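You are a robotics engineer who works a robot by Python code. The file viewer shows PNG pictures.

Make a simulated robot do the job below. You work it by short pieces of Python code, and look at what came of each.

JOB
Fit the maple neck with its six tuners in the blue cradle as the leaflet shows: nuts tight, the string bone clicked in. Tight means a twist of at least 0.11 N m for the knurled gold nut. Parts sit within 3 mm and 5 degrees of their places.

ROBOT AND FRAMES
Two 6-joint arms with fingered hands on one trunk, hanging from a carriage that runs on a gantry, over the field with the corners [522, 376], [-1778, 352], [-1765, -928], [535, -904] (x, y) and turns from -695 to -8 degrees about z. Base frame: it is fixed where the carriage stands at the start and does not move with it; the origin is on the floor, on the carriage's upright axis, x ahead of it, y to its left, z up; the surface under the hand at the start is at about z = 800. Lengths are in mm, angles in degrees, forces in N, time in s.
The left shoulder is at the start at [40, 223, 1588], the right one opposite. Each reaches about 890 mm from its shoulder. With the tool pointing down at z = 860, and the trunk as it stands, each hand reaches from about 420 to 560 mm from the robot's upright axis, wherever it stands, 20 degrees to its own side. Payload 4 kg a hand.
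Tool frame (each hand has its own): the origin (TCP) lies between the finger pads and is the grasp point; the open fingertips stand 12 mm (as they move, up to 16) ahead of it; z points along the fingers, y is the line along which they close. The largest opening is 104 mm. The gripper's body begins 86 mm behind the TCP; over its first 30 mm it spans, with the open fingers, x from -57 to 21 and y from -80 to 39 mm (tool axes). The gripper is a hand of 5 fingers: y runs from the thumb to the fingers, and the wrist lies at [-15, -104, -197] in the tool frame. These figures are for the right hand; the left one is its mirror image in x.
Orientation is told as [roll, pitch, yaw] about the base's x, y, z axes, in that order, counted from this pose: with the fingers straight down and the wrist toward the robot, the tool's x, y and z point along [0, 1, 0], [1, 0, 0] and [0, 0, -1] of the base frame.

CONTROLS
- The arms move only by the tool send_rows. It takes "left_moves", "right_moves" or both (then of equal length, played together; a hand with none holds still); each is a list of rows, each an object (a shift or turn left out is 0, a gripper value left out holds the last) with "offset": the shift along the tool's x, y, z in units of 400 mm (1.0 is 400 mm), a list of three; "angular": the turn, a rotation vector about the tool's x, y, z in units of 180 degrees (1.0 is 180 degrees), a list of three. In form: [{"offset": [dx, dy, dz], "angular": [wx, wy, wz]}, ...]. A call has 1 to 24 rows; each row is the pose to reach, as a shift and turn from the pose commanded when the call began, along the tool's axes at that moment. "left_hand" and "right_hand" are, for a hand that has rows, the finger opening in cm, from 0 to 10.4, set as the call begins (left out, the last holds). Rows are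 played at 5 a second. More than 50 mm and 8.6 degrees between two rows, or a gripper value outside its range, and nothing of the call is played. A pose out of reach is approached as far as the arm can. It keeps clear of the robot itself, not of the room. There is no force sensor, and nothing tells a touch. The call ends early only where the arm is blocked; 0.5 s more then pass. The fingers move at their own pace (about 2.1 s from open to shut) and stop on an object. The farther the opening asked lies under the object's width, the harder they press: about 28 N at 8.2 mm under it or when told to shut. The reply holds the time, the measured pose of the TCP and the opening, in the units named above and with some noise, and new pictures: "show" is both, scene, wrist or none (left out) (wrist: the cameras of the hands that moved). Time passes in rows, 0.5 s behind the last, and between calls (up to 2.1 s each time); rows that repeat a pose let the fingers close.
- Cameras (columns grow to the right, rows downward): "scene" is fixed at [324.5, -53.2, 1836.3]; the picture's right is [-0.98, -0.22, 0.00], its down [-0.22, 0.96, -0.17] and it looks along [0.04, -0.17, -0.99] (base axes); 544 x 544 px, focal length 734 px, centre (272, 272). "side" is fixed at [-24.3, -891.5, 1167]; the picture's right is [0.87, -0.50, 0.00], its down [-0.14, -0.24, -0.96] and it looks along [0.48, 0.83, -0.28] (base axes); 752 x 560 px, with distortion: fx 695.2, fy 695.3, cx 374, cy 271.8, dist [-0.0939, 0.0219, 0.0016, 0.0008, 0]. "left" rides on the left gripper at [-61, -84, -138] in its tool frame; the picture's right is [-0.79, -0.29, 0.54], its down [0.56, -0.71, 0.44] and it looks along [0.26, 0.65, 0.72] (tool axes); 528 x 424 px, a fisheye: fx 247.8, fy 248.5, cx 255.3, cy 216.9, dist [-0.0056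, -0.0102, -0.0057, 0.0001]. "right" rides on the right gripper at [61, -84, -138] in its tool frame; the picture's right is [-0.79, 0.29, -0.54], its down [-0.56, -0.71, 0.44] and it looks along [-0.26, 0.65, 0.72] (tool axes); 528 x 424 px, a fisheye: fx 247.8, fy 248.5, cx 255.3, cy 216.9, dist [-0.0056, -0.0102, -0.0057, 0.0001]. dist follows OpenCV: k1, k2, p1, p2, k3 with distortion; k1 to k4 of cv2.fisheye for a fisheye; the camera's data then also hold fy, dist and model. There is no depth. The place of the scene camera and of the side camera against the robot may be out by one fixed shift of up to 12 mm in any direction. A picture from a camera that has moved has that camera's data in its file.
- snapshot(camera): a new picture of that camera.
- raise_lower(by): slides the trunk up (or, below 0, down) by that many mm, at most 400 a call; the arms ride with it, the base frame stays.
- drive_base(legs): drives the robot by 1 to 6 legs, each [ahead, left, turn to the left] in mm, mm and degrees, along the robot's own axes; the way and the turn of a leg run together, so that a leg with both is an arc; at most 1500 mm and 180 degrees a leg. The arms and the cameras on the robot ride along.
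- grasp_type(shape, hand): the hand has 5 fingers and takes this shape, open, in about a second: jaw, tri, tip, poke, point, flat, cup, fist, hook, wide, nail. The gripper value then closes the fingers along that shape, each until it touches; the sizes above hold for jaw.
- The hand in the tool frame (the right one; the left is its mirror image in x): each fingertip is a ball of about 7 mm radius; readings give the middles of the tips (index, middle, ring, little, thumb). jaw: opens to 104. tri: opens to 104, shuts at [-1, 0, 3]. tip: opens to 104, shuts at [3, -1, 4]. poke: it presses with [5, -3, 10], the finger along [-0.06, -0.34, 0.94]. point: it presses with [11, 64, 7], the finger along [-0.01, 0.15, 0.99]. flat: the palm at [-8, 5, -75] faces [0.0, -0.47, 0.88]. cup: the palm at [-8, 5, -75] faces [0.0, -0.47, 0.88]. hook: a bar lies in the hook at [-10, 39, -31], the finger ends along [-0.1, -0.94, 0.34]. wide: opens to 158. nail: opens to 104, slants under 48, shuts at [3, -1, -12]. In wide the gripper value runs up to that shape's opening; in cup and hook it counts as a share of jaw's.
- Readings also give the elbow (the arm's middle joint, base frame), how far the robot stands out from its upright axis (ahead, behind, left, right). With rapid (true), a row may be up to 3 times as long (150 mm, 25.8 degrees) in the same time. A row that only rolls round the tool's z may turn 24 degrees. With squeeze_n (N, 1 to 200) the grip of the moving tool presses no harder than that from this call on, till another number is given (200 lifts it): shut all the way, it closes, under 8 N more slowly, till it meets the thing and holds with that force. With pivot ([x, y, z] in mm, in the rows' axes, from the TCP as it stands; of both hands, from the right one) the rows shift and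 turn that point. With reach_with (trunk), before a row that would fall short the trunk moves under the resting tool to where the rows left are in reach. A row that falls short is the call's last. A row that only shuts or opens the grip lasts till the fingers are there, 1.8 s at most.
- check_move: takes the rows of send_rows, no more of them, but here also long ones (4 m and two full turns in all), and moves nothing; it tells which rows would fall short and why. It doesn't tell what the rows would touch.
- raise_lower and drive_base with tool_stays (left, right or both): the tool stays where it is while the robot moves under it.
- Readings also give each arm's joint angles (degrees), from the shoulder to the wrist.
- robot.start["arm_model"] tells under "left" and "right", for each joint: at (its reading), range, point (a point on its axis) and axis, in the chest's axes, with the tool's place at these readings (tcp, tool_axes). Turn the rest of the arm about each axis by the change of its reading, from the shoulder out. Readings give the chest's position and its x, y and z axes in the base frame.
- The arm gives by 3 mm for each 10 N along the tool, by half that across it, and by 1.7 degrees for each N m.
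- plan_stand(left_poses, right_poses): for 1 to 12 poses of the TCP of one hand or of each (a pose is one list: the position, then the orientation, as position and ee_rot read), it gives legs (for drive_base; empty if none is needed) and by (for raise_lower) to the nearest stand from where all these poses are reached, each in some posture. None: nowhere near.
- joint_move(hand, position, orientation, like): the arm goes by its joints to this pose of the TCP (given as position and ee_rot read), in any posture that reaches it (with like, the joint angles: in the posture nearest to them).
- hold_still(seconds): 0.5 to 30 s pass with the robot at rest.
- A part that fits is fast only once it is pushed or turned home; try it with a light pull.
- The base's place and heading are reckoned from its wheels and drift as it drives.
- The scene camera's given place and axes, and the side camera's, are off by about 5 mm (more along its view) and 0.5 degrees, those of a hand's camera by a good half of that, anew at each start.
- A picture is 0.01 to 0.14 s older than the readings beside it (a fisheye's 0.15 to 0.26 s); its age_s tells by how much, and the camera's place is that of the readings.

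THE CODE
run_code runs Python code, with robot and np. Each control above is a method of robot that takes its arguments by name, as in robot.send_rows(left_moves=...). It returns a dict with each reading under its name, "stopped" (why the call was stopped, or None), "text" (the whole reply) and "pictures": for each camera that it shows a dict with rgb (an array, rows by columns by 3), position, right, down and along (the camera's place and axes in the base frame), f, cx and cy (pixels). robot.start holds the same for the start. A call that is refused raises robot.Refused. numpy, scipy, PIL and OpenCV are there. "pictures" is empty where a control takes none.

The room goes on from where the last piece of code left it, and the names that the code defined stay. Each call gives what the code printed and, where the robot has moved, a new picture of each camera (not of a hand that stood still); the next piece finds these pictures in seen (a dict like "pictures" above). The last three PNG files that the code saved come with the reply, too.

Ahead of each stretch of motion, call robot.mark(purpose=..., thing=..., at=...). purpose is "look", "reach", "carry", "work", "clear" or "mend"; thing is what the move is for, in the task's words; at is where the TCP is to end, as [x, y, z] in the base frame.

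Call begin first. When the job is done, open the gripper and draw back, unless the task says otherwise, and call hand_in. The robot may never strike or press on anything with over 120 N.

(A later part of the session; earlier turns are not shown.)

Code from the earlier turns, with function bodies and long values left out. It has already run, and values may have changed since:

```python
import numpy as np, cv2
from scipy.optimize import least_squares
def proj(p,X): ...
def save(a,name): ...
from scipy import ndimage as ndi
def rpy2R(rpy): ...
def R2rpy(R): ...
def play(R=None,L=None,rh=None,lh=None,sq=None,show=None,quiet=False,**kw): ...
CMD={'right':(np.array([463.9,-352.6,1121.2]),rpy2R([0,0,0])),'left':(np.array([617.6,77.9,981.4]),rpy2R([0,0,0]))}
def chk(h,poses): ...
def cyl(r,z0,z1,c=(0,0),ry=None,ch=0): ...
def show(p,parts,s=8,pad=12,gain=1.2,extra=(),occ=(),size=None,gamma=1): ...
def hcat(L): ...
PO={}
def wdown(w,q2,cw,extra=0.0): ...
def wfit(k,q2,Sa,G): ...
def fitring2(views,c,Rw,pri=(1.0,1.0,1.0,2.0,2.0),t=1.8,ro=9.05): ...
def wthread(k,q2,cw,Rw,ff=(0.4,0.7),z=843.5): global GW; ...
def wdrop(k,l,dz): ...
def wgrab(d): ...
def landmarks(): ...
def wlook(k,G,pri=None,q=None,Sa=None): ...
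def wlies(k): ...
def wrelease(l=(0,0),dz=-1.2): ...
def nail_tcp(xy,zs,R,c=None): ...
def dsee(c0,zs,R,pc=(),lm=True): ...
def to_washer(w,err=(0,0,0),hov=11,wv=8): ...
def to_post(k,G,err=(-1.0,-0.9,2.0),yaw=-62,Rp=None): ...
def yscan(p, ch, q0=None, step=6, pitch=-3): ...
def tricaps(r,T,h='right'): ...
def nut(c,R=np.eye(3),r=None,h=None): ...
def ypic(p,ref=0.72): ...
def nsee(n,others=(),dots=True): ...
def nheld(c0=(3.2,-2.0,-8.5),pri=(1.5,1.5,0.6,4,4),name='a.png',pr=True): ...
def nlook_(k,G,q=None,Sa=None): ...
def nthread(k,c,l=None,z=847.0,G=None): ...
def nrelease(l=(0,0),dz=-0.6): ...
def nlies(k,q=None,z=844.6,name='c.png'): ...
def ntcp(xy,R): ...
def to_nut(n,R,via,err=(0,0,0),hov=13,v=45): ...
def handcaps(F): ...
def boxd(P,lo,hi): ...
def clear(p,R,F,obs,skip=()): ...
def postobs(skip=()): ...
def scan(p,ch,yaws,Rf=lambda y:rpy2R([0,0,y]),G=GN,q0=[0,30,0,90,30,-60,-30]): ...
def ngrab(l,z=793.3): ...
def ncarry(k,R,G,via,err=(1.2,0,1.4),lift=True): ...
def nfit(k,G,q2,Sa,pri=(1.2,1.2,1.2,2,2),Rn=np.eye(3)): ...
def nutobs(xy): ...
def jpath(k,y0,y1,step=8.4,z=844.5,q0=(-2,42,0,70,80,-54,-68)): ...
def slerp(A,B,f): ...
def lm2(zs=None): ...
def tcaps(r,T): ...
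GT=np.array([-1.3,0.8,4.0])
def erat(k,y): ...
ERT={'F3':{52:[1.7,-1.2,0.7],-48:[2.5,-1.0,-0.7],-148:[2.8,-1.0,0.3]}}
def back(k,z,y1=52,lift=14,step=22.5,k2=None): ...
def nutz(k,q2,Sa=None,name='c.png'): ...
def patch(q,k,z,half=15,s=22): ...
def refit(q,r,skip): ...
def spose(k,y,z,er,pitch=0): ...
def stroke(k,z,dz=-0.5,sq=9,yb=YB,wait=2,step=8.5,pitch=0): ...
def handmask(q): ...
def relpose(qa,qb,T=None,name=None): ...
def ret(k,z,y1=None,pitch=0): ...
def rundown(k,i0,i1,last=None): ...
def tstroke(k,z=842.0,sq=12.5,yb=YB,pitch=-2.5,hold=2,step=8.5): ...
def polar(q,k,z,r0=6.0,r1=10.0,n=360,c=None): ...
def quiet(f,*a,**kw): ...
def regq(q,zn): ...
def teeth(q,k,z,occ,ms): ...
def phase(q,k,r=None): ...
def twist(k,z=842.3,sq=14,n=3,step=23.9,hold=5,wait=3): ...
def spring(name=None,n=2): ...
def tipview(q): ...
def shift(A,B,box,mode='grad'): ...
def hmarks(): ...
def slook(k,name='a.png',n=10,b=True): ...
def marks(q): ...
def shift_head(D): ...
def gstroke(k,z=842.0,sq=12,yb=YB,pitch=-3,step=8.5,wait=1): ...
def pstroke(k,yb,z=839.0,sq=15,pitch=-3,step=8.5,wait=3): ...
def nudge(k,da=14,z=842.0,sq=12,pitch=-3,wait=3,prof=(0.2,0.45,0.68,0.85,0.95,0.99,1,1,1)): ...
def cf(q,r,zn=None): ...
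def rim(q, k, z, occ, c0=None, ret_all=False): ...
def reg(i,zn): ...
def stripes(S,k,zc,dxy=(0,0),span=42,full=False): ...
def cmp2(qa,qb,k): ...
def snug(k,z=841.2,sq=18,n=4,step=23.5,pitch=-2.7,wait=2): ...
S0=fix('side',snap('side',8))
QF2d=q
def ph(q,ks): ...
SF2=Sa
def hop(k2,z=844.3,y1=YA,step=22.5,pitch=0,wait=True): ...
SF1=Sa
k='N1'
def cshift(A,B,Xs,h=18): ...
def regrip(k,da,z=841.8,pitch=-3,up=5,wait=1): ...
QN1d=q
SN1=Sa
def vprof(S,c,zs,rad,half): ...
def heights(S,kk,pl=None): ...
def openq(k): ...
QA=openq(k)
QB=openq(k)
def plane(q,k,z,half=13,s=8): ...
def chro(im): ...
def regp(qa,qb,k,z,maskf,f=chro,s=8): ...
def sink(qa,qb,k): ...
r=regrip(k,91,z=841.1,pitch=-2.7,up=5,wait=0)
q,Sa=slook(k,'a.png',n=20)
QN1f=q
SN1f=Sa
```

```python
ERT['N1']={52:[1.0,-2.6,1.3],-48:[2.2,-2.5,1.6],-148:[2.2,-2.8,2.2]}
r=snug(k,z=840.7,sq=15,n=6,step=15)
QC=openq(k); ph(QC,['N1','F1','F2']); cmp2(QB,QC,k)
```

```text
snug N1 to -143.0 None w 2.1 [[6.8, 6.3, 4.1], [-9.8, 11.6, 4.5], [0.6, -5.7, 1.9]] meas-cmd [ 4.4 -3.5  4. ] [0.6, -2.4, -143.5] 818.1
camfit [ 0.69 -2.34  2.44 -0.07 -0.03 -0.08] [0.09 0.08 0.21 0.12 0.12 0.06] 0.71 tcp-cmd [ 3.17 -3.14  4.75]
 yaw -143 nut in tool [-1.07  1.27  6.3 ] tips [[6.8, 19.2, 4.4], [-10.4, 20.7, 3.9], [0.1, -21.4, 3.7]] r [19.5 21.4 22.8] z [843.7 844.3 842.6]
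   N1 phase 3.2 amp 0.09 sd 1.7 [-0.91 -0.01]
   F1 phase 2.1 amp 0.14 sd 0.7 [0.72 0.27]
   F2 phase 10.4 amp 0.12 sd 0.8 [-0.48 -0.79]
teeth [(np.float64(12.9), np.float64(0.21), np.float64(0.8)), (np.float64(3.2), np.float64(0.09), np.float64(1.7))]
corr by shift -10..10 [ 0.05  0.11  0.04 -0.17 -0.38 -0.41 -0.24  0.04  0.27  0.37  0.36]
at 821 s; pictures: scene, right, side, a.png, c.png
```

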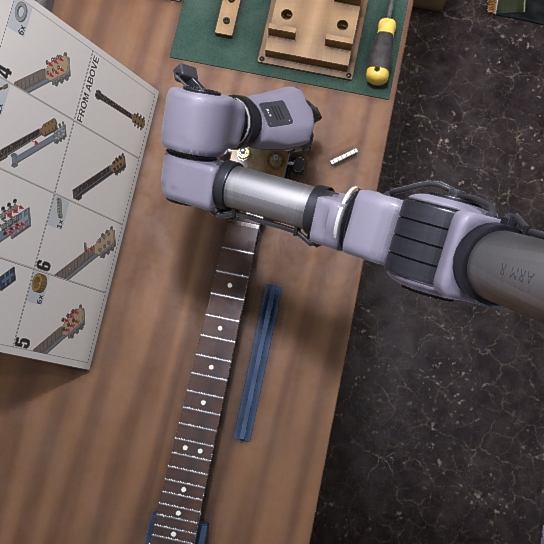

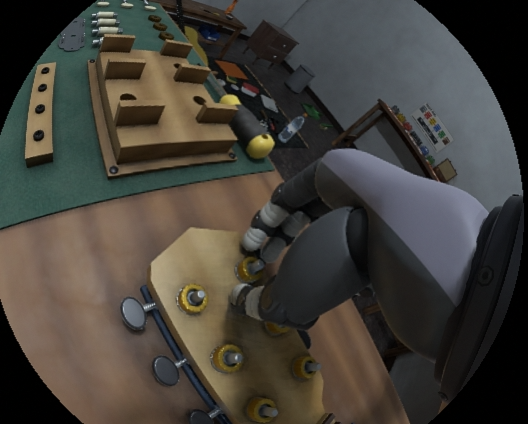

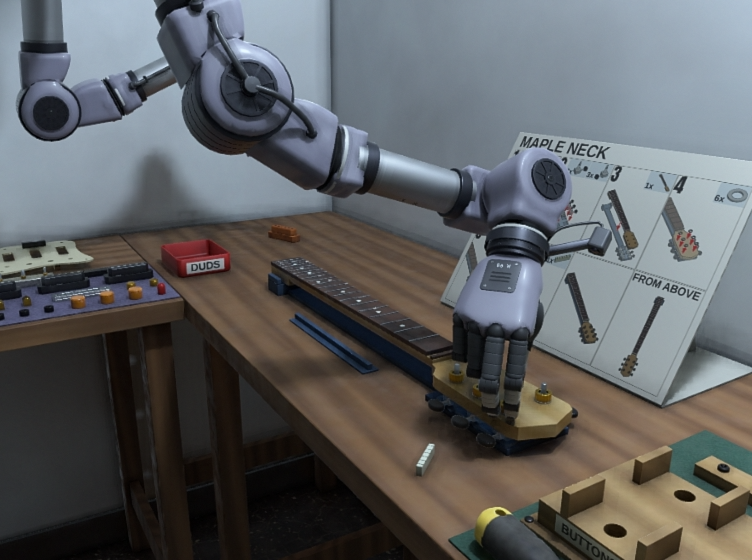

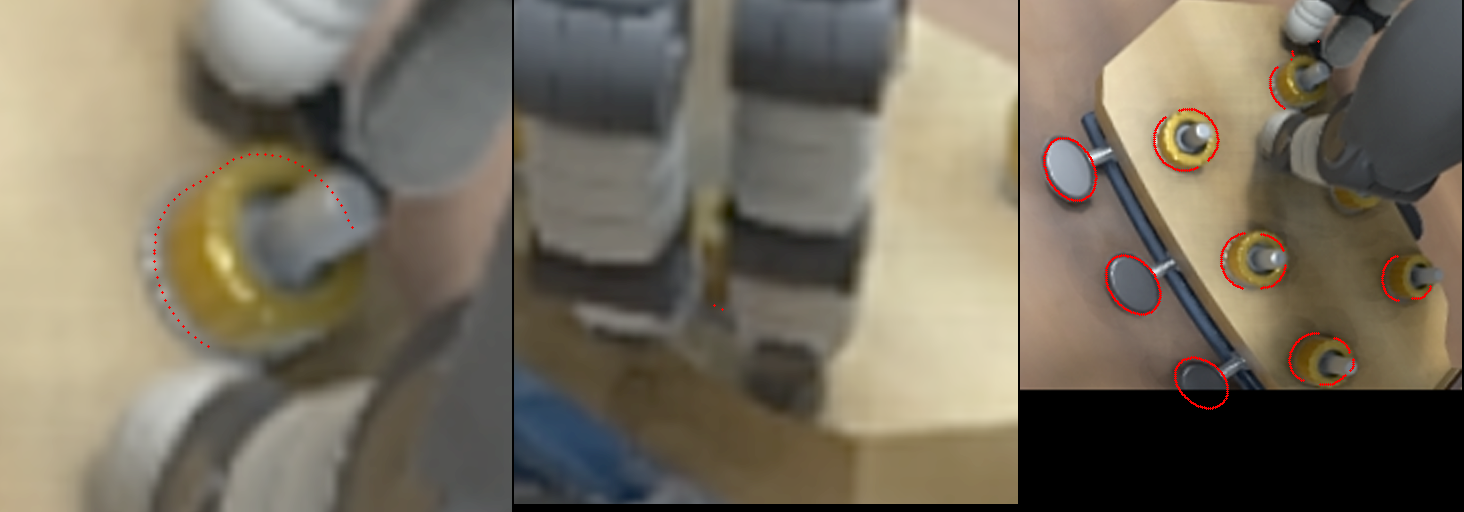

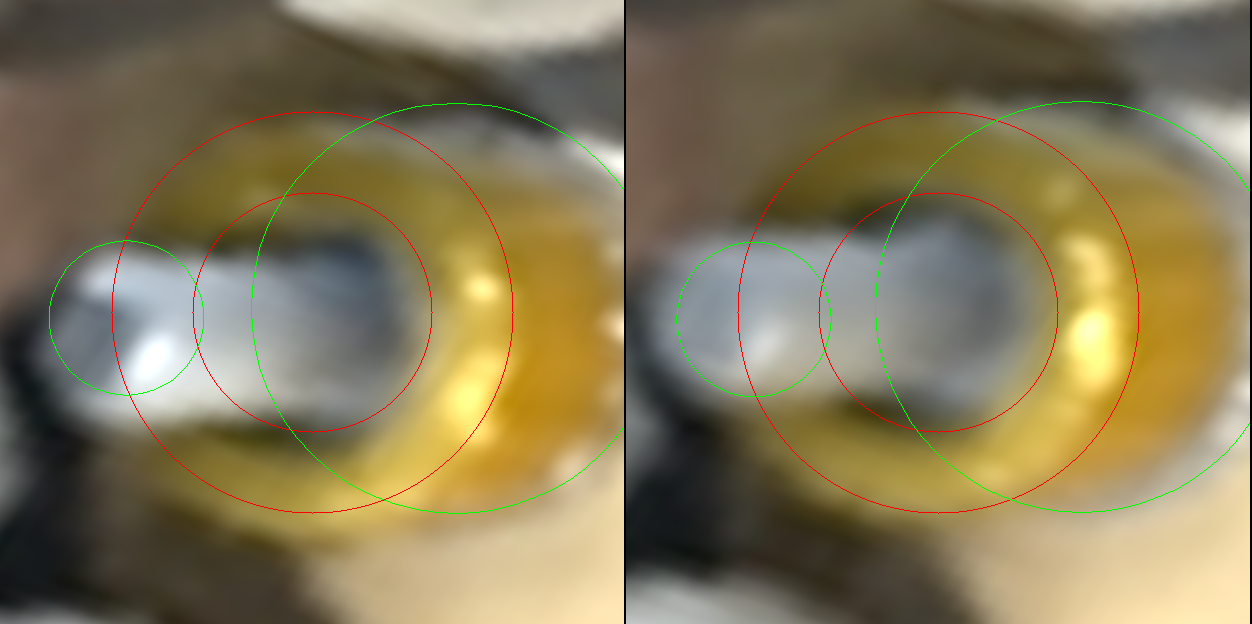

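```python
def hop2(k2,z=840.8,y1=-49,pitch=-2.7,wait=False,top=869.0):
    # short way to the next nut: up, across while turning back, down
    p0,R=CMD['right']; _,pit,y0=R2rpy(R); pe,Re=spose(k2,y1,z,erat(k2,y1),pitch)
    robot.mark(purpose='reach',thing='knurled gold nut',at=(pe+erat(k2,y1)).tolist())
    n=max(int(np.ceil(abs(y1-y0-0.4)/8.45)),9); P=[(p0,R)]*int(wait); sm=lambda t:t*t*(3-2*t)
    for i in range(1,n+1):
        f=i/n; g=sm(np.clip((i-2.2)/(n-4.9),0,1)); up=min(1,np.sin(min(i/3.0,1)*np.pi/2),np.sin(min((n-i)/3.6,1)*np.pi/2)+0.01)
        p=p0+(pe-p0)*g; p[2]=p[2]+(top-p[2])*up; P.append((p,rpy2R([0,pit+(pitch-pit)*f,y0+(y1-0.4-y0)*f])))
    P.append((pe,Re))
    for p,R_ in P: print(p.round(1),R2rpy(R_).round(1)) if globals().get('VERB') else None
    return P
for kk in PO: ERT[kk]={52:[2.2,-2.3,0.8],-48:[2.2,-2.2,1.3],-148:[2.2,-2.6,1.8]}
VERB=True; k='N3'; P=hop2(k); VERB=False; print(chk('right',P))
r=play(R=P,rh=26,quiet=True); print(r['stopped'],r['right_ee_rot'],np.array(r['right_position'])-CMD['right'][0])
q,Sa=slook(k,'a.png',n=20); QN3a=q; SN3a=Sa
for kk in ('N1','N2','F1'): print(kk,heights(Sa,kk))
print('N3',heights(Sa,'N3'))
```

```text
[ 397.1 -415.3  855.7] [   0.    -2.7 -135.2]
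[ 397.1 -415.3  865.4] [   0.    -2.7 -127.4]
[ 397.1 -412.3  869. ] [   0.    -2.7 -119.6]
[ 396.8 -401.7  869. ] [   0.    -2.7 -111.8]
[ 396.5 -386.1  869. ] [   0.    -2.7 -104. ]
[ 396.1 -368.5  869. ] [  0.   -2.7 -96.2]
[ 395.7 -351.5  869. ] [ -0.   -2.7 -88.4]
[ 395.4 -338.1  869. ] [  0.   -2.7 -80.6]
[ 395.2 -331.   868.4] [  0.   -2.7 -72.8]
[ 395.2 -330.6  863.3] [  0.   -2.7 -65. ]
[ 395.2 -330.6  854.5] [  0.   -2.7 -57.2]
[ 395.2 -330.6  843.7] [ -0.   -2.7 -49.4]
[ 395.2 -330.6  843.5] [  0.   -2.7 -49. ]
every row is in reach
None [-0.1, -2.7, -48.8] [ 4.31 -2.72  3.15]
camfit [-0.34  2.1   2.31 -0.23 -0.08 -0.46] [0.23 0.37 0.51 0.11 0.11 0.09] 0.8 tcp-cmd [2.32 0.23 3.89]
 yaw -49 nut in tool [-1.85  2.43  6.48] tips [[6.8, 19.2, 4.4], [-10.4, 20.7, 3.9], [0.2, -21.4, 3.5]] r [18.8 20.  24. ] z [843.9 844.5 842.8]
N1 [837.11 838.08 844.8  853.36]
N2 [837.27 838.27 844.31 854.52]
F1 [836.99 838.18 844.72 853.75]
N3 [836.72 837.2  844.82 855.09]
at 826 s; pictures: scene, right, side, a.png
```

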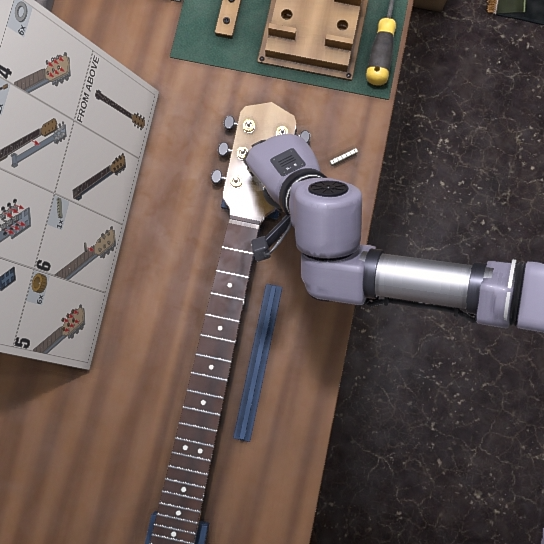

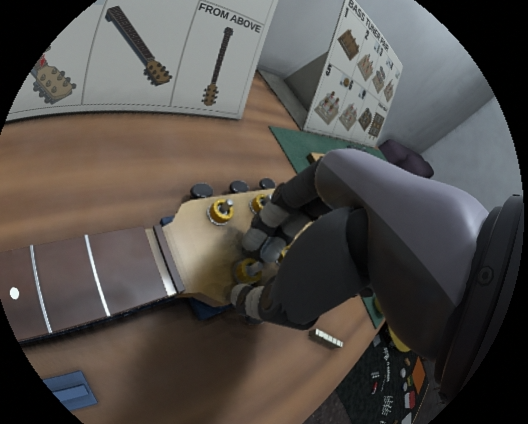

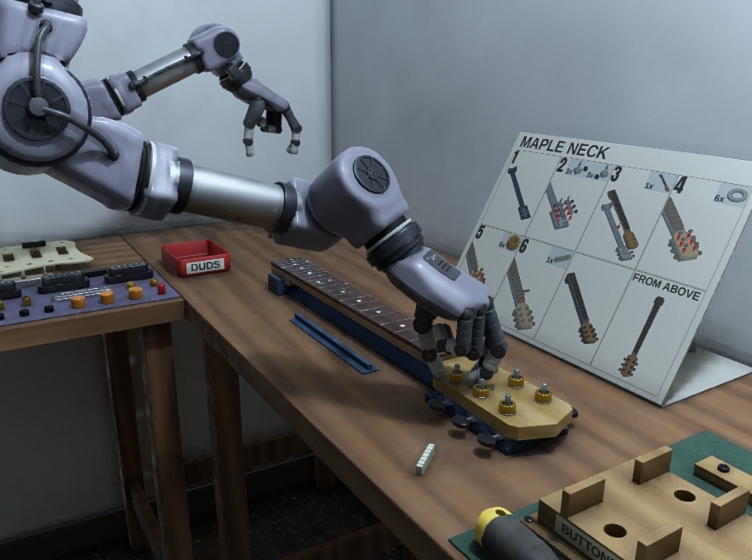

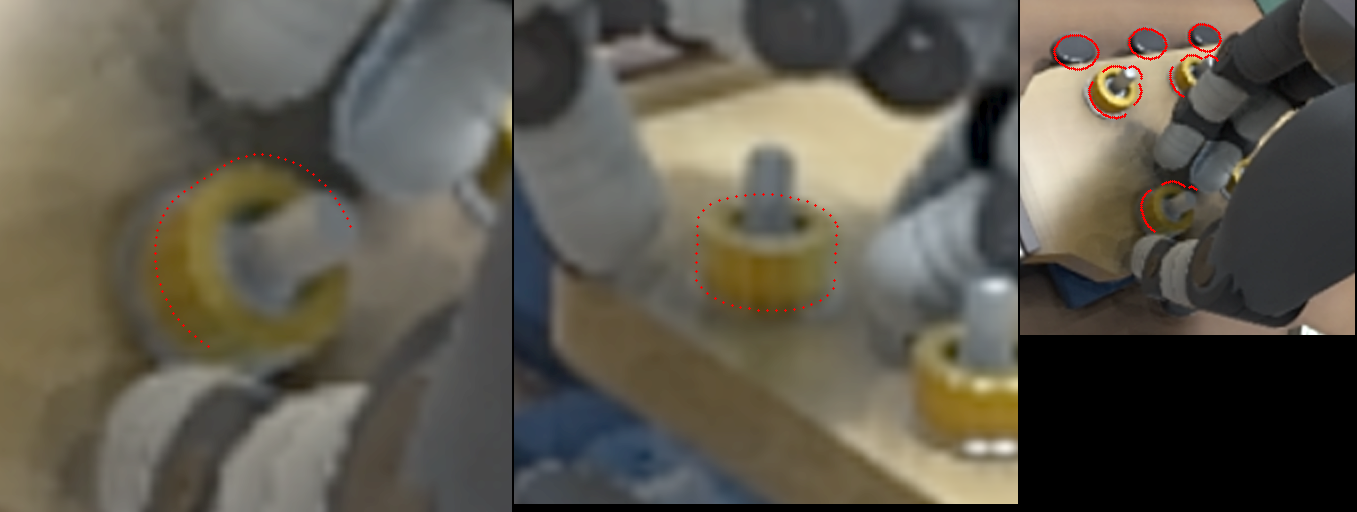

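```python
robot.mark(purpose='work',thing='knurled gold nut',at=[*PO[k],845.0])
ERT['N3']={52:[2.2,-2.3,0.8],-48:[2.7,-2.2,1.6],-148:[2.2,-2.4,2.0]}
r=snug(k,z=840.6,sq=15,n=6,step=15.5)
q,Sa=slook(k,'a.png'); ph(q,['F1','F2','F3'])
```

```text
snug N3 to -143.0 None w 0.1 [[7.0, 13.9, 5.0], [-9.7, 4.5, 5.0], [4.1, -3.3, 1.6]] meas-cmd [9.4 1.3 5.2] [0.8, -2.2, -142.8] 828.1
camfit [ 0.38 -1.81 -0.9   0.08 -0.19  0.92] [0.08 0.06 0.18 0.1  0.07 0.05] 0.82 tcp-cmd [ 6.82 -0.81  2.22]
 yaw -142 nut in tool [-1.84  5.42  3.99] tips [[7.0, 13.9, 5.0], [-9.7, 4.5, 5.0], [4.1, -3.3, 1.6]] r [12.3  7.9 10.6] z [840.4 839.9 843.1]
   F1 phase 4.1 amp 0.07 sd 1.7 [0.46 0.2 ]
   F2 phase 8.0 amp 0.07 sd 2.0 [-0.1  -1.35]
   F3 phase 8.6 amp 0.07 sd 1.2 [ 0.2  -0.36]
at 828 s; pictures: scene, right, side, a.png
```

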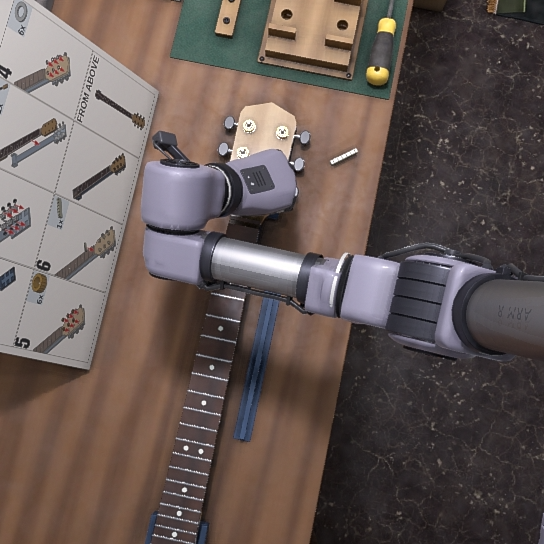

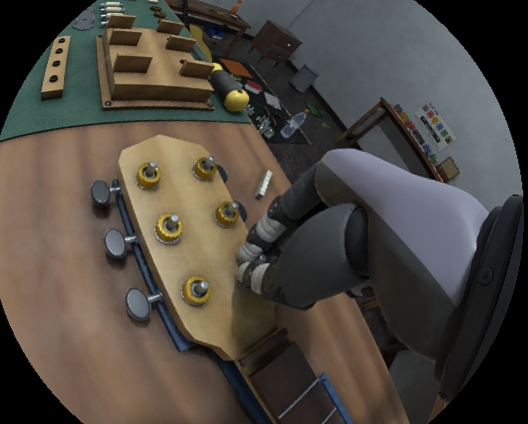

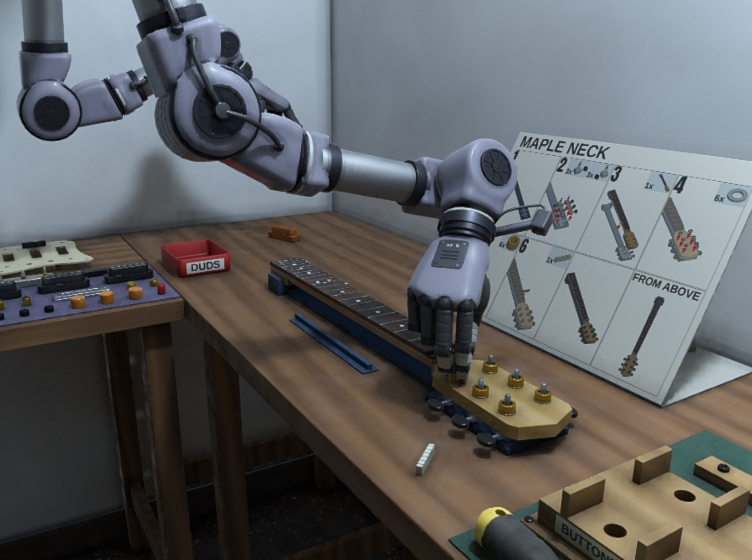

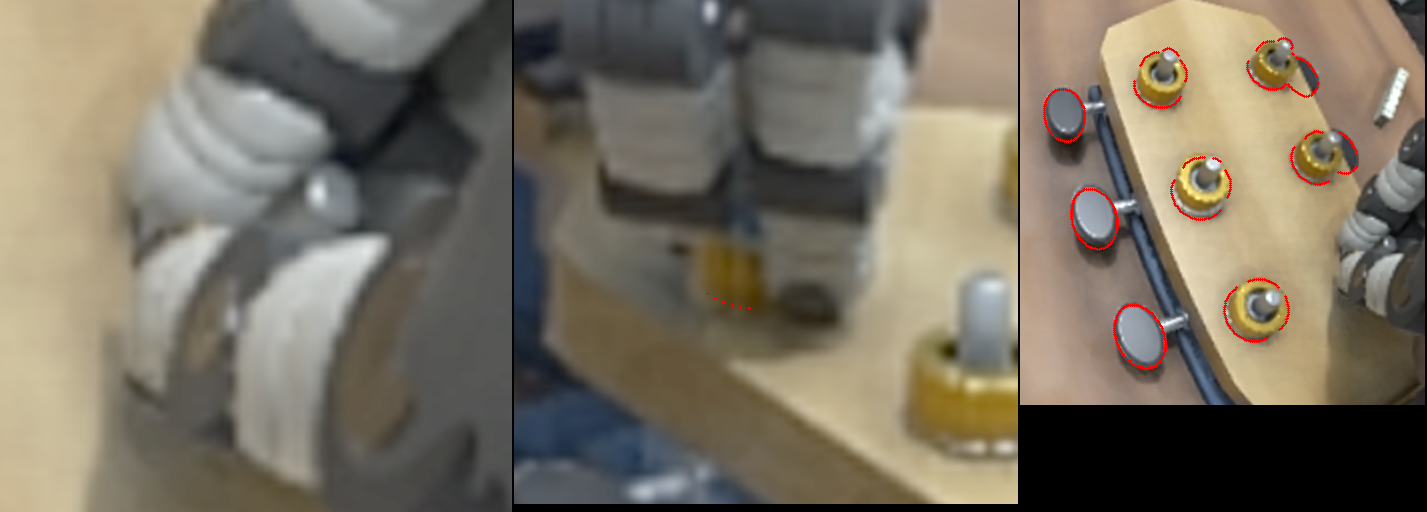

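```python
k='N2'; ERT['N2']={52:[2.2,-2.3,0.8],-48:[2.4,-2.2,1.5],-148:[2.2,-2.4,2.0]}
P=hop2(k,wait=True); r=play(R=P,rh=26,quiet=True); print(r['stopped'],r['right_ee_rot'],np.array(r['right_position'])-CMD['right'][0])
q,Sa=slook(k,'a.png',n=20); QN2a=q; SN2a=Sa; ph(q,['N3','F3','F2'])
for kk in ('N1','N2','F1'): print(kk,heights(Sa,kk))
save(hcat([patch(x,'N3',845,half=13,s=18) for x in (QF2d,QN1d,q)]),'b.png')
```

```text
None [-0.2, -2.6, -49.1] [ 2.56 -2.3   3.55]
camfit [ 0.67 -1.31 -0.82 -0.02 -0.22 -0.25] [0.06 0.09 0.16 0.09 0.08 0.05] 0.73 tcp-cmd [ 2.6  -2.71  1.46]
 yaw -49 nut in tool [-0.02  0.29  3.73] tips [[7.4, 19.5, 4.3], [-10.3, 20.8, 3.8], [0.0, -21.2, 3.1]] r [20.6 22.9 21.5] z [841.4 841.9 840.6]
   N3 phase 2.4 amp 0.14 sd 0.8 [-0.61 -0.75]
   F3 phase 8.9 amp 0.10 sd 0.6 [-0.08  0.3 ]
   F2 phase 11.0 amp 0.09 sd 0.8 [-0.03 -0.67]
N1 [837.24 838.1  845.01 854.42]
N2 [837.6  837.59 845.1  855.03]
F1 [837.2  838.42 844.79 853.4 ]
at 834 s; pictures: scene, right, side, a.png, b.png
```

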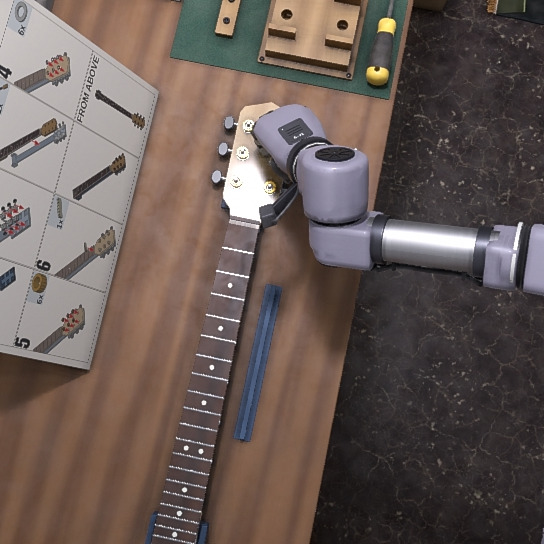

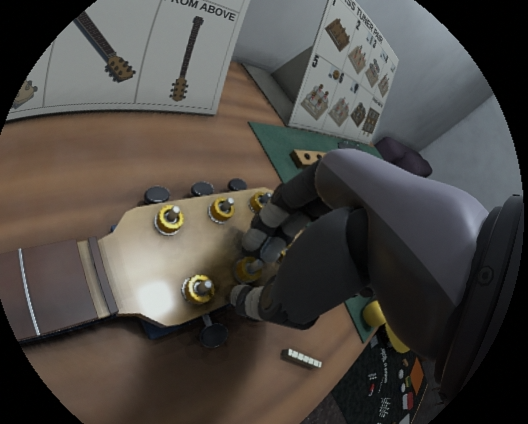

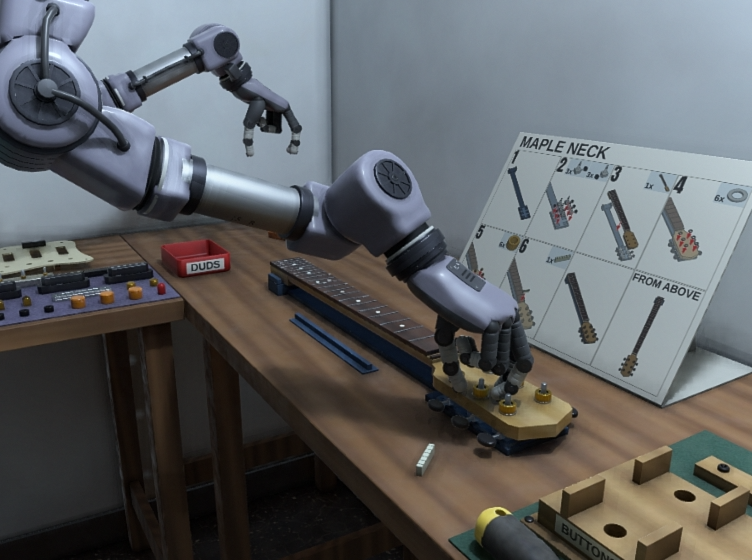

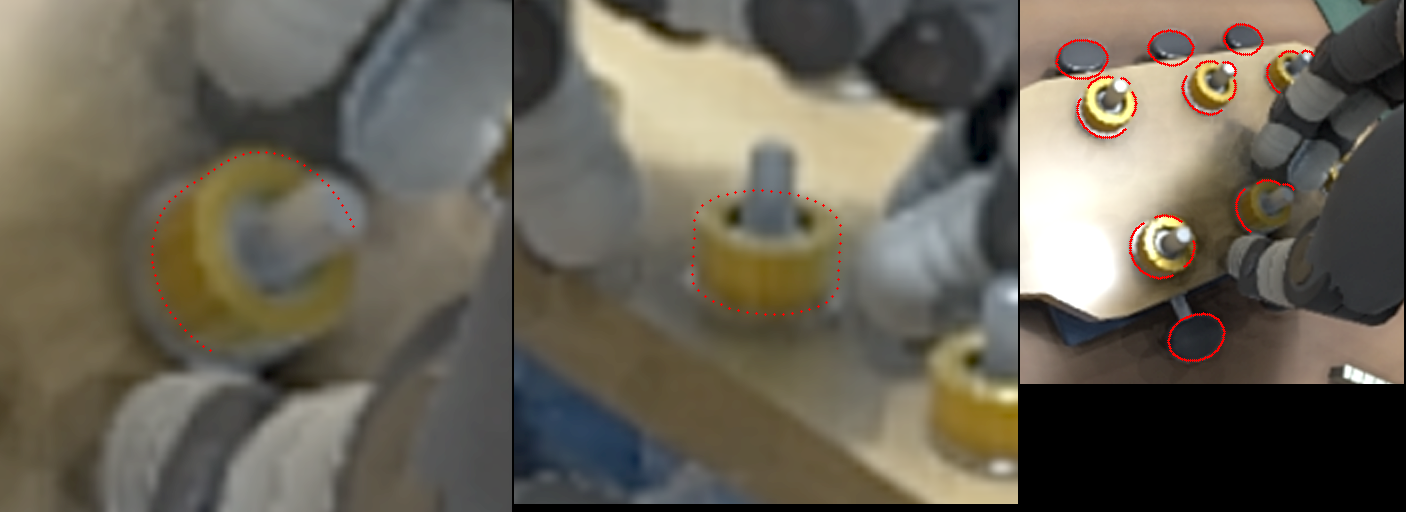

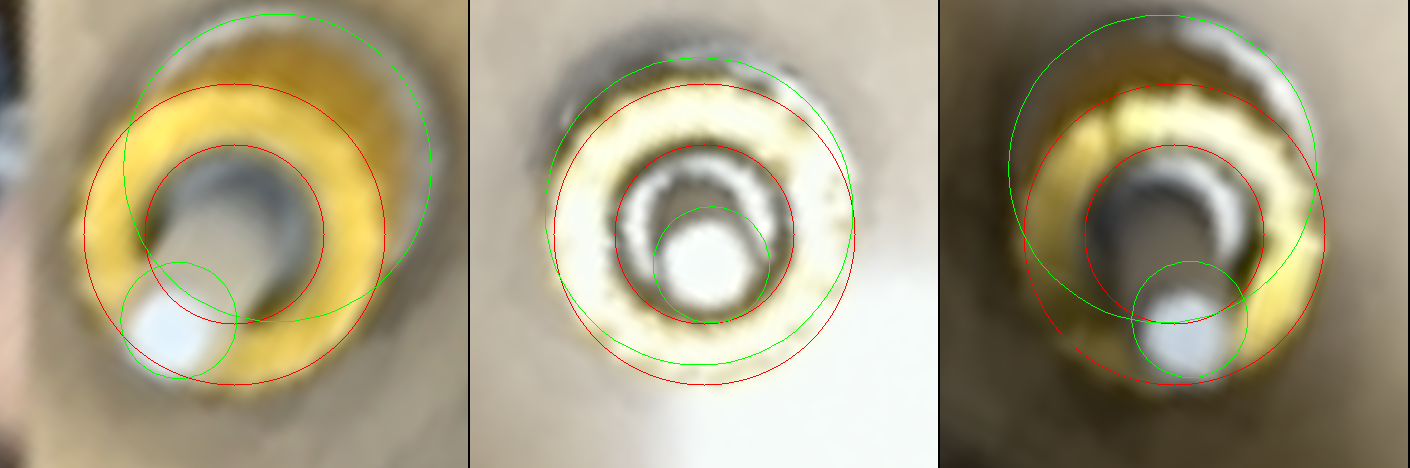

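```python
robot.mark(purpose='work',thing='knurled gold nut',at=[*PO[k],845.0])
GT[:]=[-0.6,0.8,4.0]
ERT['N2']={52:[2.2,-2.3,0.8],-48:[2.4,-2.5,1.5],-148:[2.2,-2.6,1.8]}
r=snug(k,z=840.7,sq=15,n=5,step=18.6)
k='F3'; ERT['F3']={52:[2.2,-2.3,0.8],-48:[2.3,-2.3,1.2],-148:[2.2,-2.4,1.5]}
P=hop2(k,wait=True); r=play(R=P,rh=26,quiet=True); print(r['stopped'],r['right_ee_rot'],np.array(r['right_position'])-CMD['right'][0])
q,Sa=slook(k,'a.png',n=20); QF3a=q; SF3a=Sa; ph(q,['N3','F3'])
for kk in ('N1','N2','N3','F1','F2','F3'): print(kk,heights(Sa,kk))
```

```text
snug N2 to -143.0 None w 0.0 [[5.8, 12.1, 4.6], [-10.3, 8.7, 4.4], [-0.1, -8.2, 3.7]] meas-cmd [4.6 0.6 4.9] [0.1, -2.6, -143.0] 835.9
None [0.2, -2.7, -49.1] [ 0.59 -0.6   4.15]
camfit [ 0.43 -1.69 -0.91  0.   -0.1  -0.1 ] [0.12 0.18 0.22 0.14 0.12 0.1 ] 0.59 tcp-cmd [ 1.42 -2.7   1.61]
 yaw -49 nut in tool [0.32 1.06 4.22] tips [[6.4, 20.4, 5.1], [-10.4, 19.4, 4.0], [0.2, -20.6, 2.4]] r [20.3 21.2 21.7] z [841.1 842.1 841.8]
   N3 phase nan amp nan sd nan [0. 0.]
   F3 phase 4.9 amp 0.06 sd 2.6 [0.4  1.07]
N1 [837.05 838.04 844.97 854.63]
N2 [836.83 838.08 844.34 854.11]
N3 [835.28 837.63 844.68 854.01]
F1 [836.76 838.28 844.69 853.71]
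F2 [837.22 837.74 844.27 853.46]
F3 [838.01 838.02 845.   854.09]
at 842 s; pictures: scene, right, side, a.png
```

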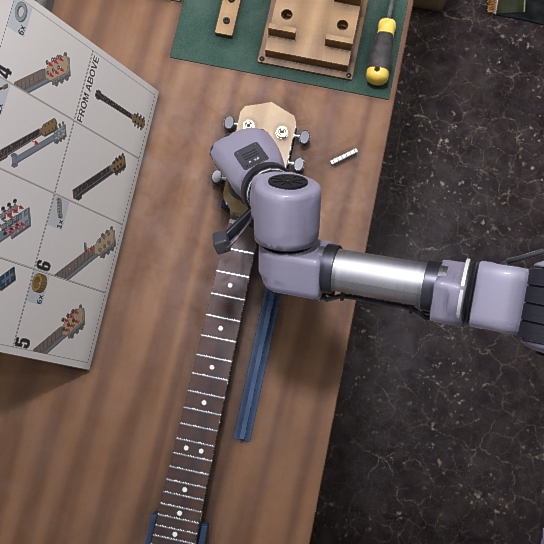

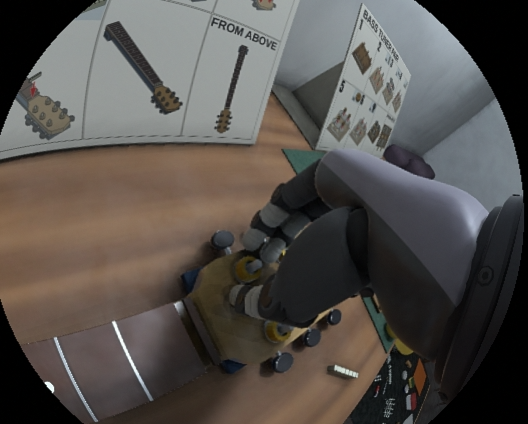

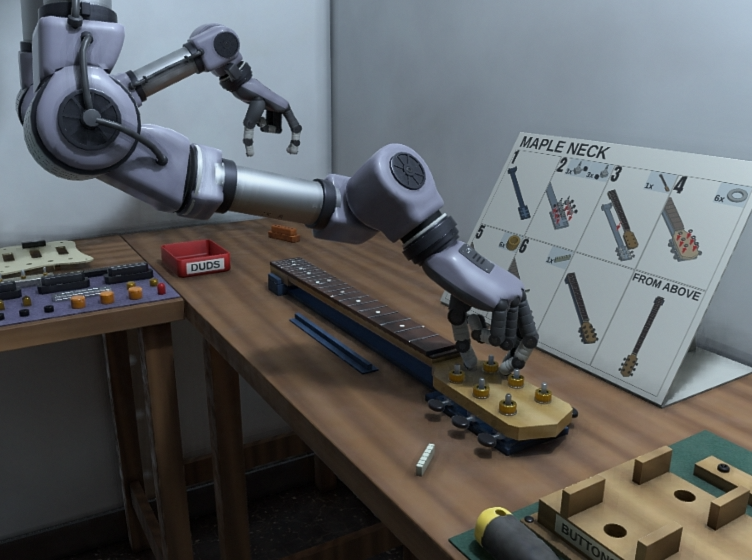

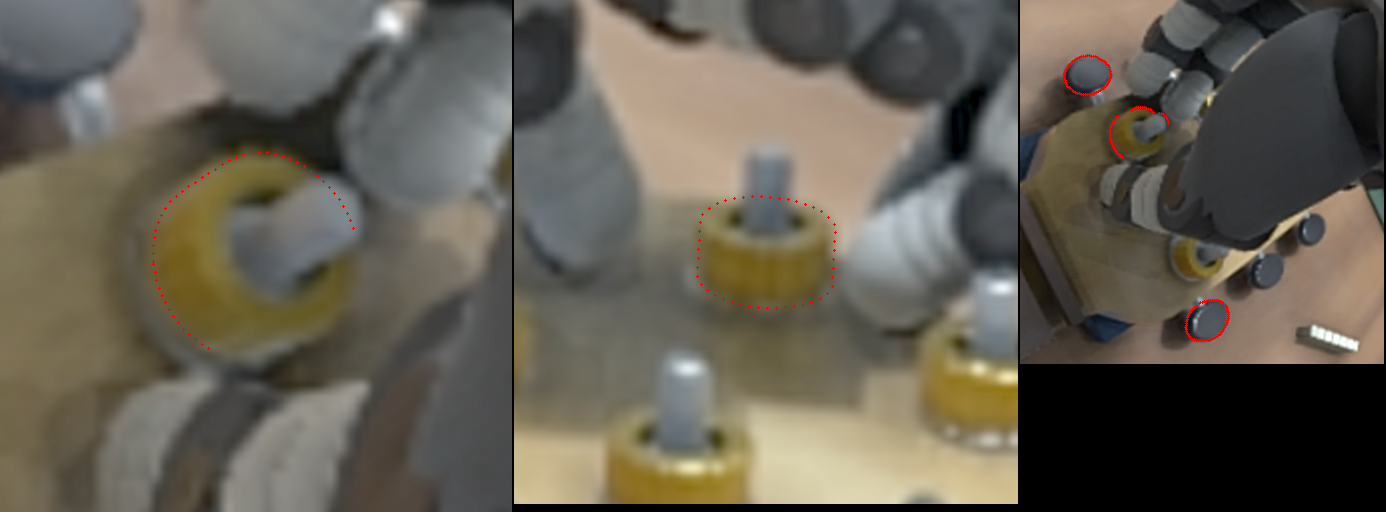

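```python
robot.mark(purpose='work',thing='knurled gold nut',at=[*PO[k],845.0])
ERT['F3']={52:[2.2,-2.3,0.8],-48:[1.8,-2.3,1.4],-148:[2.2,-2.0,1.5]}
r=snug(k,z=840.8,sq=15,n=5,step=18.6)
k='F2'; ERT['F2']={52:[2.2,-2.3,0.8],-48:[2.2,-2.3,1.0],-148:[2.2,-2.2,1.3]}
P=hop2(k,wait=True); r=play(R=P,rh=26,quiet=True); print(r['stopped'],r['right_ee_rot'],np.array(r['right_position'])-CMD['right'][0])
q,Sa=slook(k,'a.png',n=20); QF2g=q; SF2g=Sa; ph(q,['N3','F3']); print('before'); ph(QF2d,['N3','F3'])
for kk in ('N1','N2','N3','F1','F2'): print(kk,heights(Sa,kk))
save(hcat([patch(x,kk,845,half=12,s=15) for kk in ('N3','F3') for x in (QF2d,q)]),'b.png')
```

```text
snug F3 to -143.0 None w 0.1 [[5.4, -7.5, 0.2], [-9.4, 11.4, 6.1], [-4.6, -1.0, -0.1]] meas-cmd [ 6.4 -1.   5.8] [0.1, -3.0, -143.3] 844.2
None [-0.4, -2.9, -49.3] [ 2.98 -0.49  3.75]
camfit [ 1.57 -0.84 -0.93 -0.26  0.15  0.04] [0.06 0.09 0.13 0.09 0.08 0.06] 0.7 tcp-cmd [ 3.8  -1.76  1.57]
 yaw -49 nut in tool [-2.11  0.13  4.35] tips [[6.7, 19.5, 4.1], [-10.5, 20.5, 3.9], [0.1, -21.1, 2.9]] r [21.2 22.  21.4] z [842.1 842.6 841.4]
   N3 phase 4.5 amp 0.15 sd 0.4 [ 0.17 -0.18]
   F3 phase 18.2 amp 0.16 sd 0.5 [-0.43 -0.17]
before
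   N3 phase 18.3 amp 0.16 sd 0.3 [-0.17 -0.27]
   F3 phase 8.6 amp 0.12 sd 0.8 [-0.77 -0.16]
N1 [837.23 838.13 844.87 853.94]
N2 [836.73 837.78 844.64 853.86]
N3 [837.14 837.22 844.63 854.46]
F1 [837.43 838.06 844.66 854.54]
F2 [837.19 837.45 844.91 853.5 ]
at 850 s; pictures: scene, right, side, a.png, b.png
```

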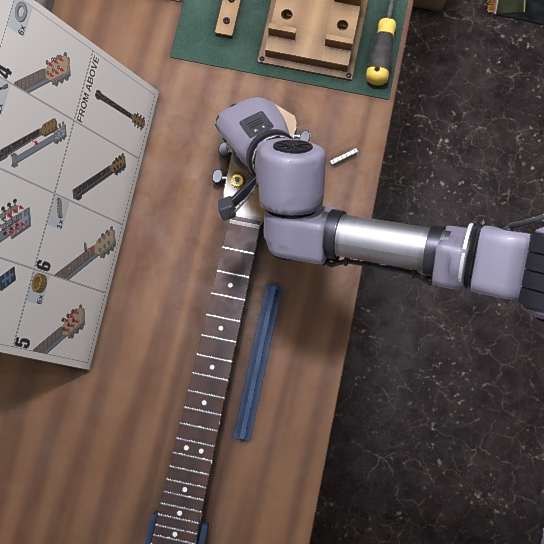

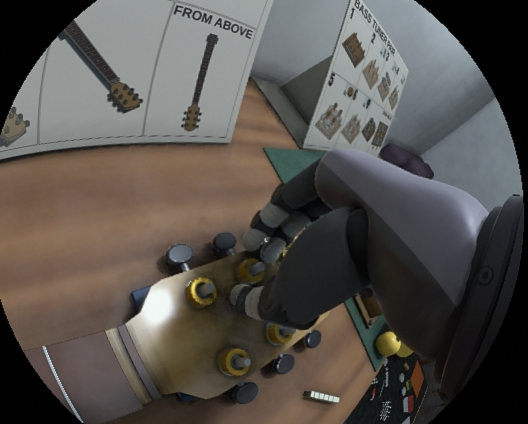

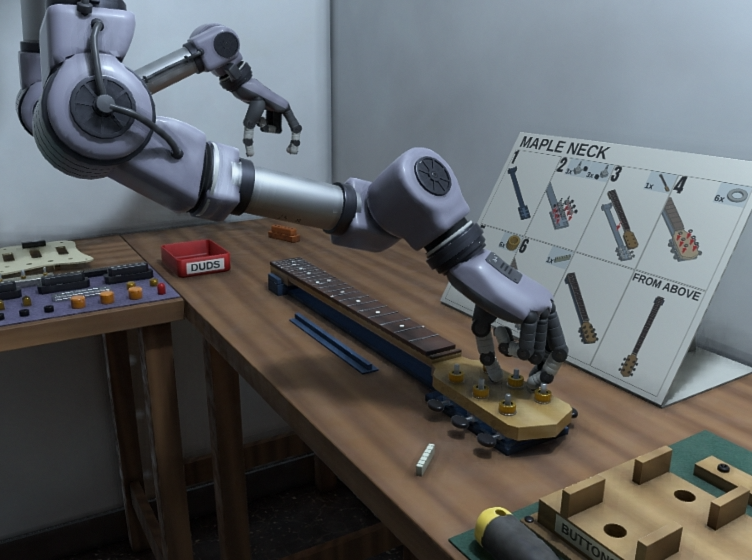

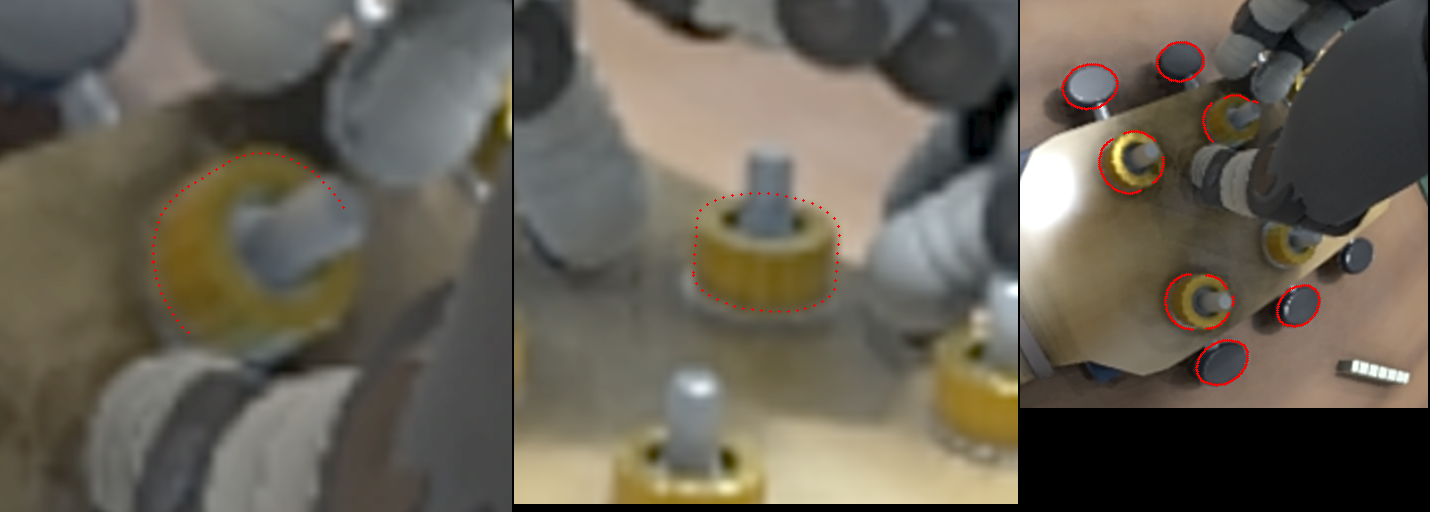

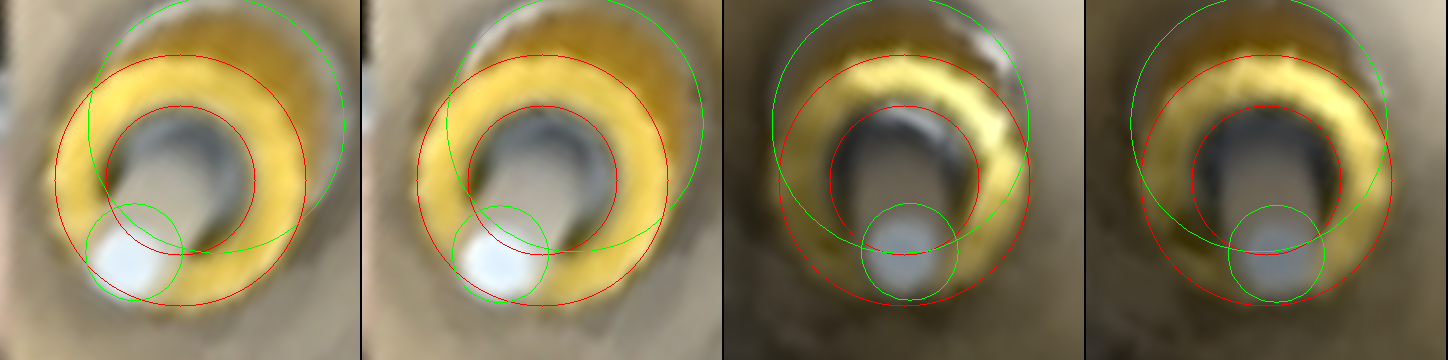

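```python
def stripe(S,kk,half=48,z0=839.3,z1=843.0,c=None,full=False):
    c=np.array(PO[kk] if c is None else c,float); C=np.array(S['position']); a0=np.arctan2(C[1]-c[1],C[0]-c[0]); t=np.array([-np.sin(a0),np.cos(a0)]); A=S['rgb'].astype(float); zs=np.linspace(z0,z1,7)
    def samp(P): 
        uv=proj(S,P.reshape(-1,3)); return np.stack([ndi.map_coordinates(A[...,i],[uv[:,1],uv[:,0]],order=5) for i in range(3)],-1).reshape(P.shape)
    xs=np.arange(-13,13,0.05); zz=np.linspace(840.8,843.4,5); P=np.array([[np.r_[c+x*t,z] for x in xs] for z in zz]); im=samp(P).mean(0); b=im[:,2]/(im.sum(1)+10); ed=[]
    for sg in(-1,1):
        m=(xs*sg>6.3)&(xs*sg<10.6); g=(np.gradient(b)*sg)[m]; g=np.clip(g-0.4*g.max(),0,None); ed.append((g*xs[m]).sum()/g.sum())
    off=np.mean(ed); c=c+off*t
    th=a0+np.radians(np.arange(-half,half+0.1,1.0)); P=np.array([[np.r_[c+8.2*np.array([np.cos(a),np.sin(a)]),z] for a in th] for z in zs]); l=np.log(samp(P)[...,:2].sum(-1)).mean(0)
    u=(th-a0)/np.radians(half); w=np.cos(u*1.3); B=np.c_[np.cos(18*th),np.sin(18*th),np.polynomial.legendre.legvander(u,4)]
    s=np.linalg.lstsq(B*w[:,None],l*w,rcond=None)[0]; res=(l-B@s)*w; amp=np.hypot(*s[:2]); phs=(np.degrees(np.arctan2(s[1],s[0]))/18)%20
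    return phs,amp,res.std()/max(amp,1e-6),off,ed[1]-ed[0]
SS=[('S0',S0),('SF2',SF2),('SF1',SF1),('SN1',SN1),('SN1f',SN1f),('SN3a',SN3a),('SN2a',SN2a),('SF3a',SF3a),('SF2g',SF2g)]
for kk in ('N1','N2','N3','F1','F2','F3'):
    print(kk)
    for nm,S in SS:
        try:
            a=stripe(S,kk)
            if 15.3<a[4]<18: print('    %-5s ph %.1f amp %.3f rel %.2f off %.2f w %.1f'%((nm,)+a))
        except Exception as e: pass
```

```text
N1
    S0    ph 18.0 amp 0.041 rel 2.47 off -0.61 w 15.9
    SF2   ph 4.6 amp 0.054 rel 0.80 off -0.05 w 15.6
    SN1   ph 4.3 amp 0.015 rel 0.69 off -0.21 w 16.2
    SN1f  ph 4.1 amp 0.018 rel 0.55 off -0.10 w 16.3
    SN3a  ph 5.0 amp 0.007 rel 0.81 off -0.77 w 16.3
    SN2a  ph 3.0 amp 0.011 rel 0.82 off -0.59 w 16.5
    SF3a  ph 2.7 amp 0.008 rel 1.15 off -0.47 w 16.4
    SF2g  ph 3.2 amp 0.007 rel 1.38 off -0.70 w 16.4
N2
    S0    ph 2.2 amp 0.004 rel 1.34 off -0.02 w 16.9
    SF2   ph 0.2 amp 0.009 rel 0.55 off 0.10 w 15.9
    SF1   ph 18.4 amp 0.010 rel 0.82 off 0.18 w 16.2
    SN3a  ph 2.1 amp 0.011 rel 0.52 off 0.11 w 16.4
    SN2a  ph 16.9 amp 0.020 rel 0.75 off 0.18 w 16.4
    SF3a  ph 6.1 amp 0.008 rel 0.83 off 0.34 w 16.4
    SF2g  ph 8.9 amp 0.003 rel 1.94 off -0.07 w 16.5
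N3
    S0    ph 14.0 amp 0.006 rel 1.27 off -0.33 w 16.1
    SF2   ph 19.5 amp 0.009 rel 0.87 off 0.02 w 16.4
    SF1   ph 20.0 amp 0.011 rel 0.98 off -0.13 w 16.1
    SN1   ph 19.8 amp 0.013 rel 0.76 off -0.15 w 16.0
    SN1f  ph 20.0 amp 0.007 rel 1.53 off -0.36 w 16.1
    SN3a  ph 16.4 amp 0.022 rel 0.81 off -0.01 w 16.2
    SF3a  ph 4.3 amp 0.008 rel 0.55 off 0.09 w 16.3
    SF2g  ph 19.0 amp 0.006 rel 0.95 off -0.41 w 16.1
F1
    S0    ph 9.0 amp 0.059 rel 0.95 off -0.54 w 15.5
    SF1   ph 4.1 amp 0.026 rel 0.77 off 0.18 w 15.8
    SN1   ph 19.2 amp 0.012 rel 2.15 off -0.89 w 16.0
    SN1f  ph 2.6 amp 0.026 rel 1.71 off -1.45 w 17.8
    SN3a  ph 2.3 amp 0.011 rel 0.90 off -0.32 w 16.1
    SN2a  ph 3.7 amp 0.009 rel 1.04 off -0.54 w 15.9
    SF3a  ph 2.6 amp 0.011 rel 0.90 off -0.38 w 16.1
    SF2g  ph 3.2 amp 0.008 rel 1.00 off -0.73 w 16.4
F2
    SF2   ph 11.0 amp 0.026 rel 0.72 off 0.17 w 16.1
code282:8: RuntimeWarning: invalid value encountered in scalar divide
  m=(xs*sg>6.3)&(xs*sg<10.6); g=(np.gradient(b)*sg)[m]; g=np.clip(g-0.4*g.max(),0,None); ed.append((g*xs[m]).sum()/g.sum())
code282:10: RuntimeWarning: divide by zero encountered in log
  th=a0+np.radians(np.arange(-half,half+0.1,1.0)); P=np.array([[np.r_[c+8.2*np.array([np.cos(a),np.sin(a)]),z] for a in th] for z in zs]); l=np.log(samp(P)[...,:2].sum(-1)).mean(0)
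    SN1f  ph 5.5 amp 0.029 rel 0.78 off -1.21 w 17.0
    SN3a  ph 9.3 amp 0.012 rel 0.71 off -0.00 w 16.0
    SN2a  ph 17.4 amp 0.008 rel 2.68 off 0.36 w 17.1
    SF3a  ph 10.3 amp 0.008 rel 0.97 off -0.16 w 16.1
    SF2g  ph 7.2 amp 0.027 rel 0.71 off -0.38 w 16.4
F3
    S0    ph 3.5 amp 0.013 rel 1.12 off -0.80 w 16.3
    SF2   ph 8.8 amp 0.008 rel 1.78 off -0.64 w 15.6
    SF1   ph 8.3 amp 0.020 rel 0.46 off -0.33 w 16.3
    SN1f  ph 0.7 amp 0.006 rel 8.59 off 0.29 w 16.7
    SF3a  ph 7.5 amp 0.025 rel 0.68 off -0.34 w 16.2
at 850 s; pictures: none, as the robot has not moved
```

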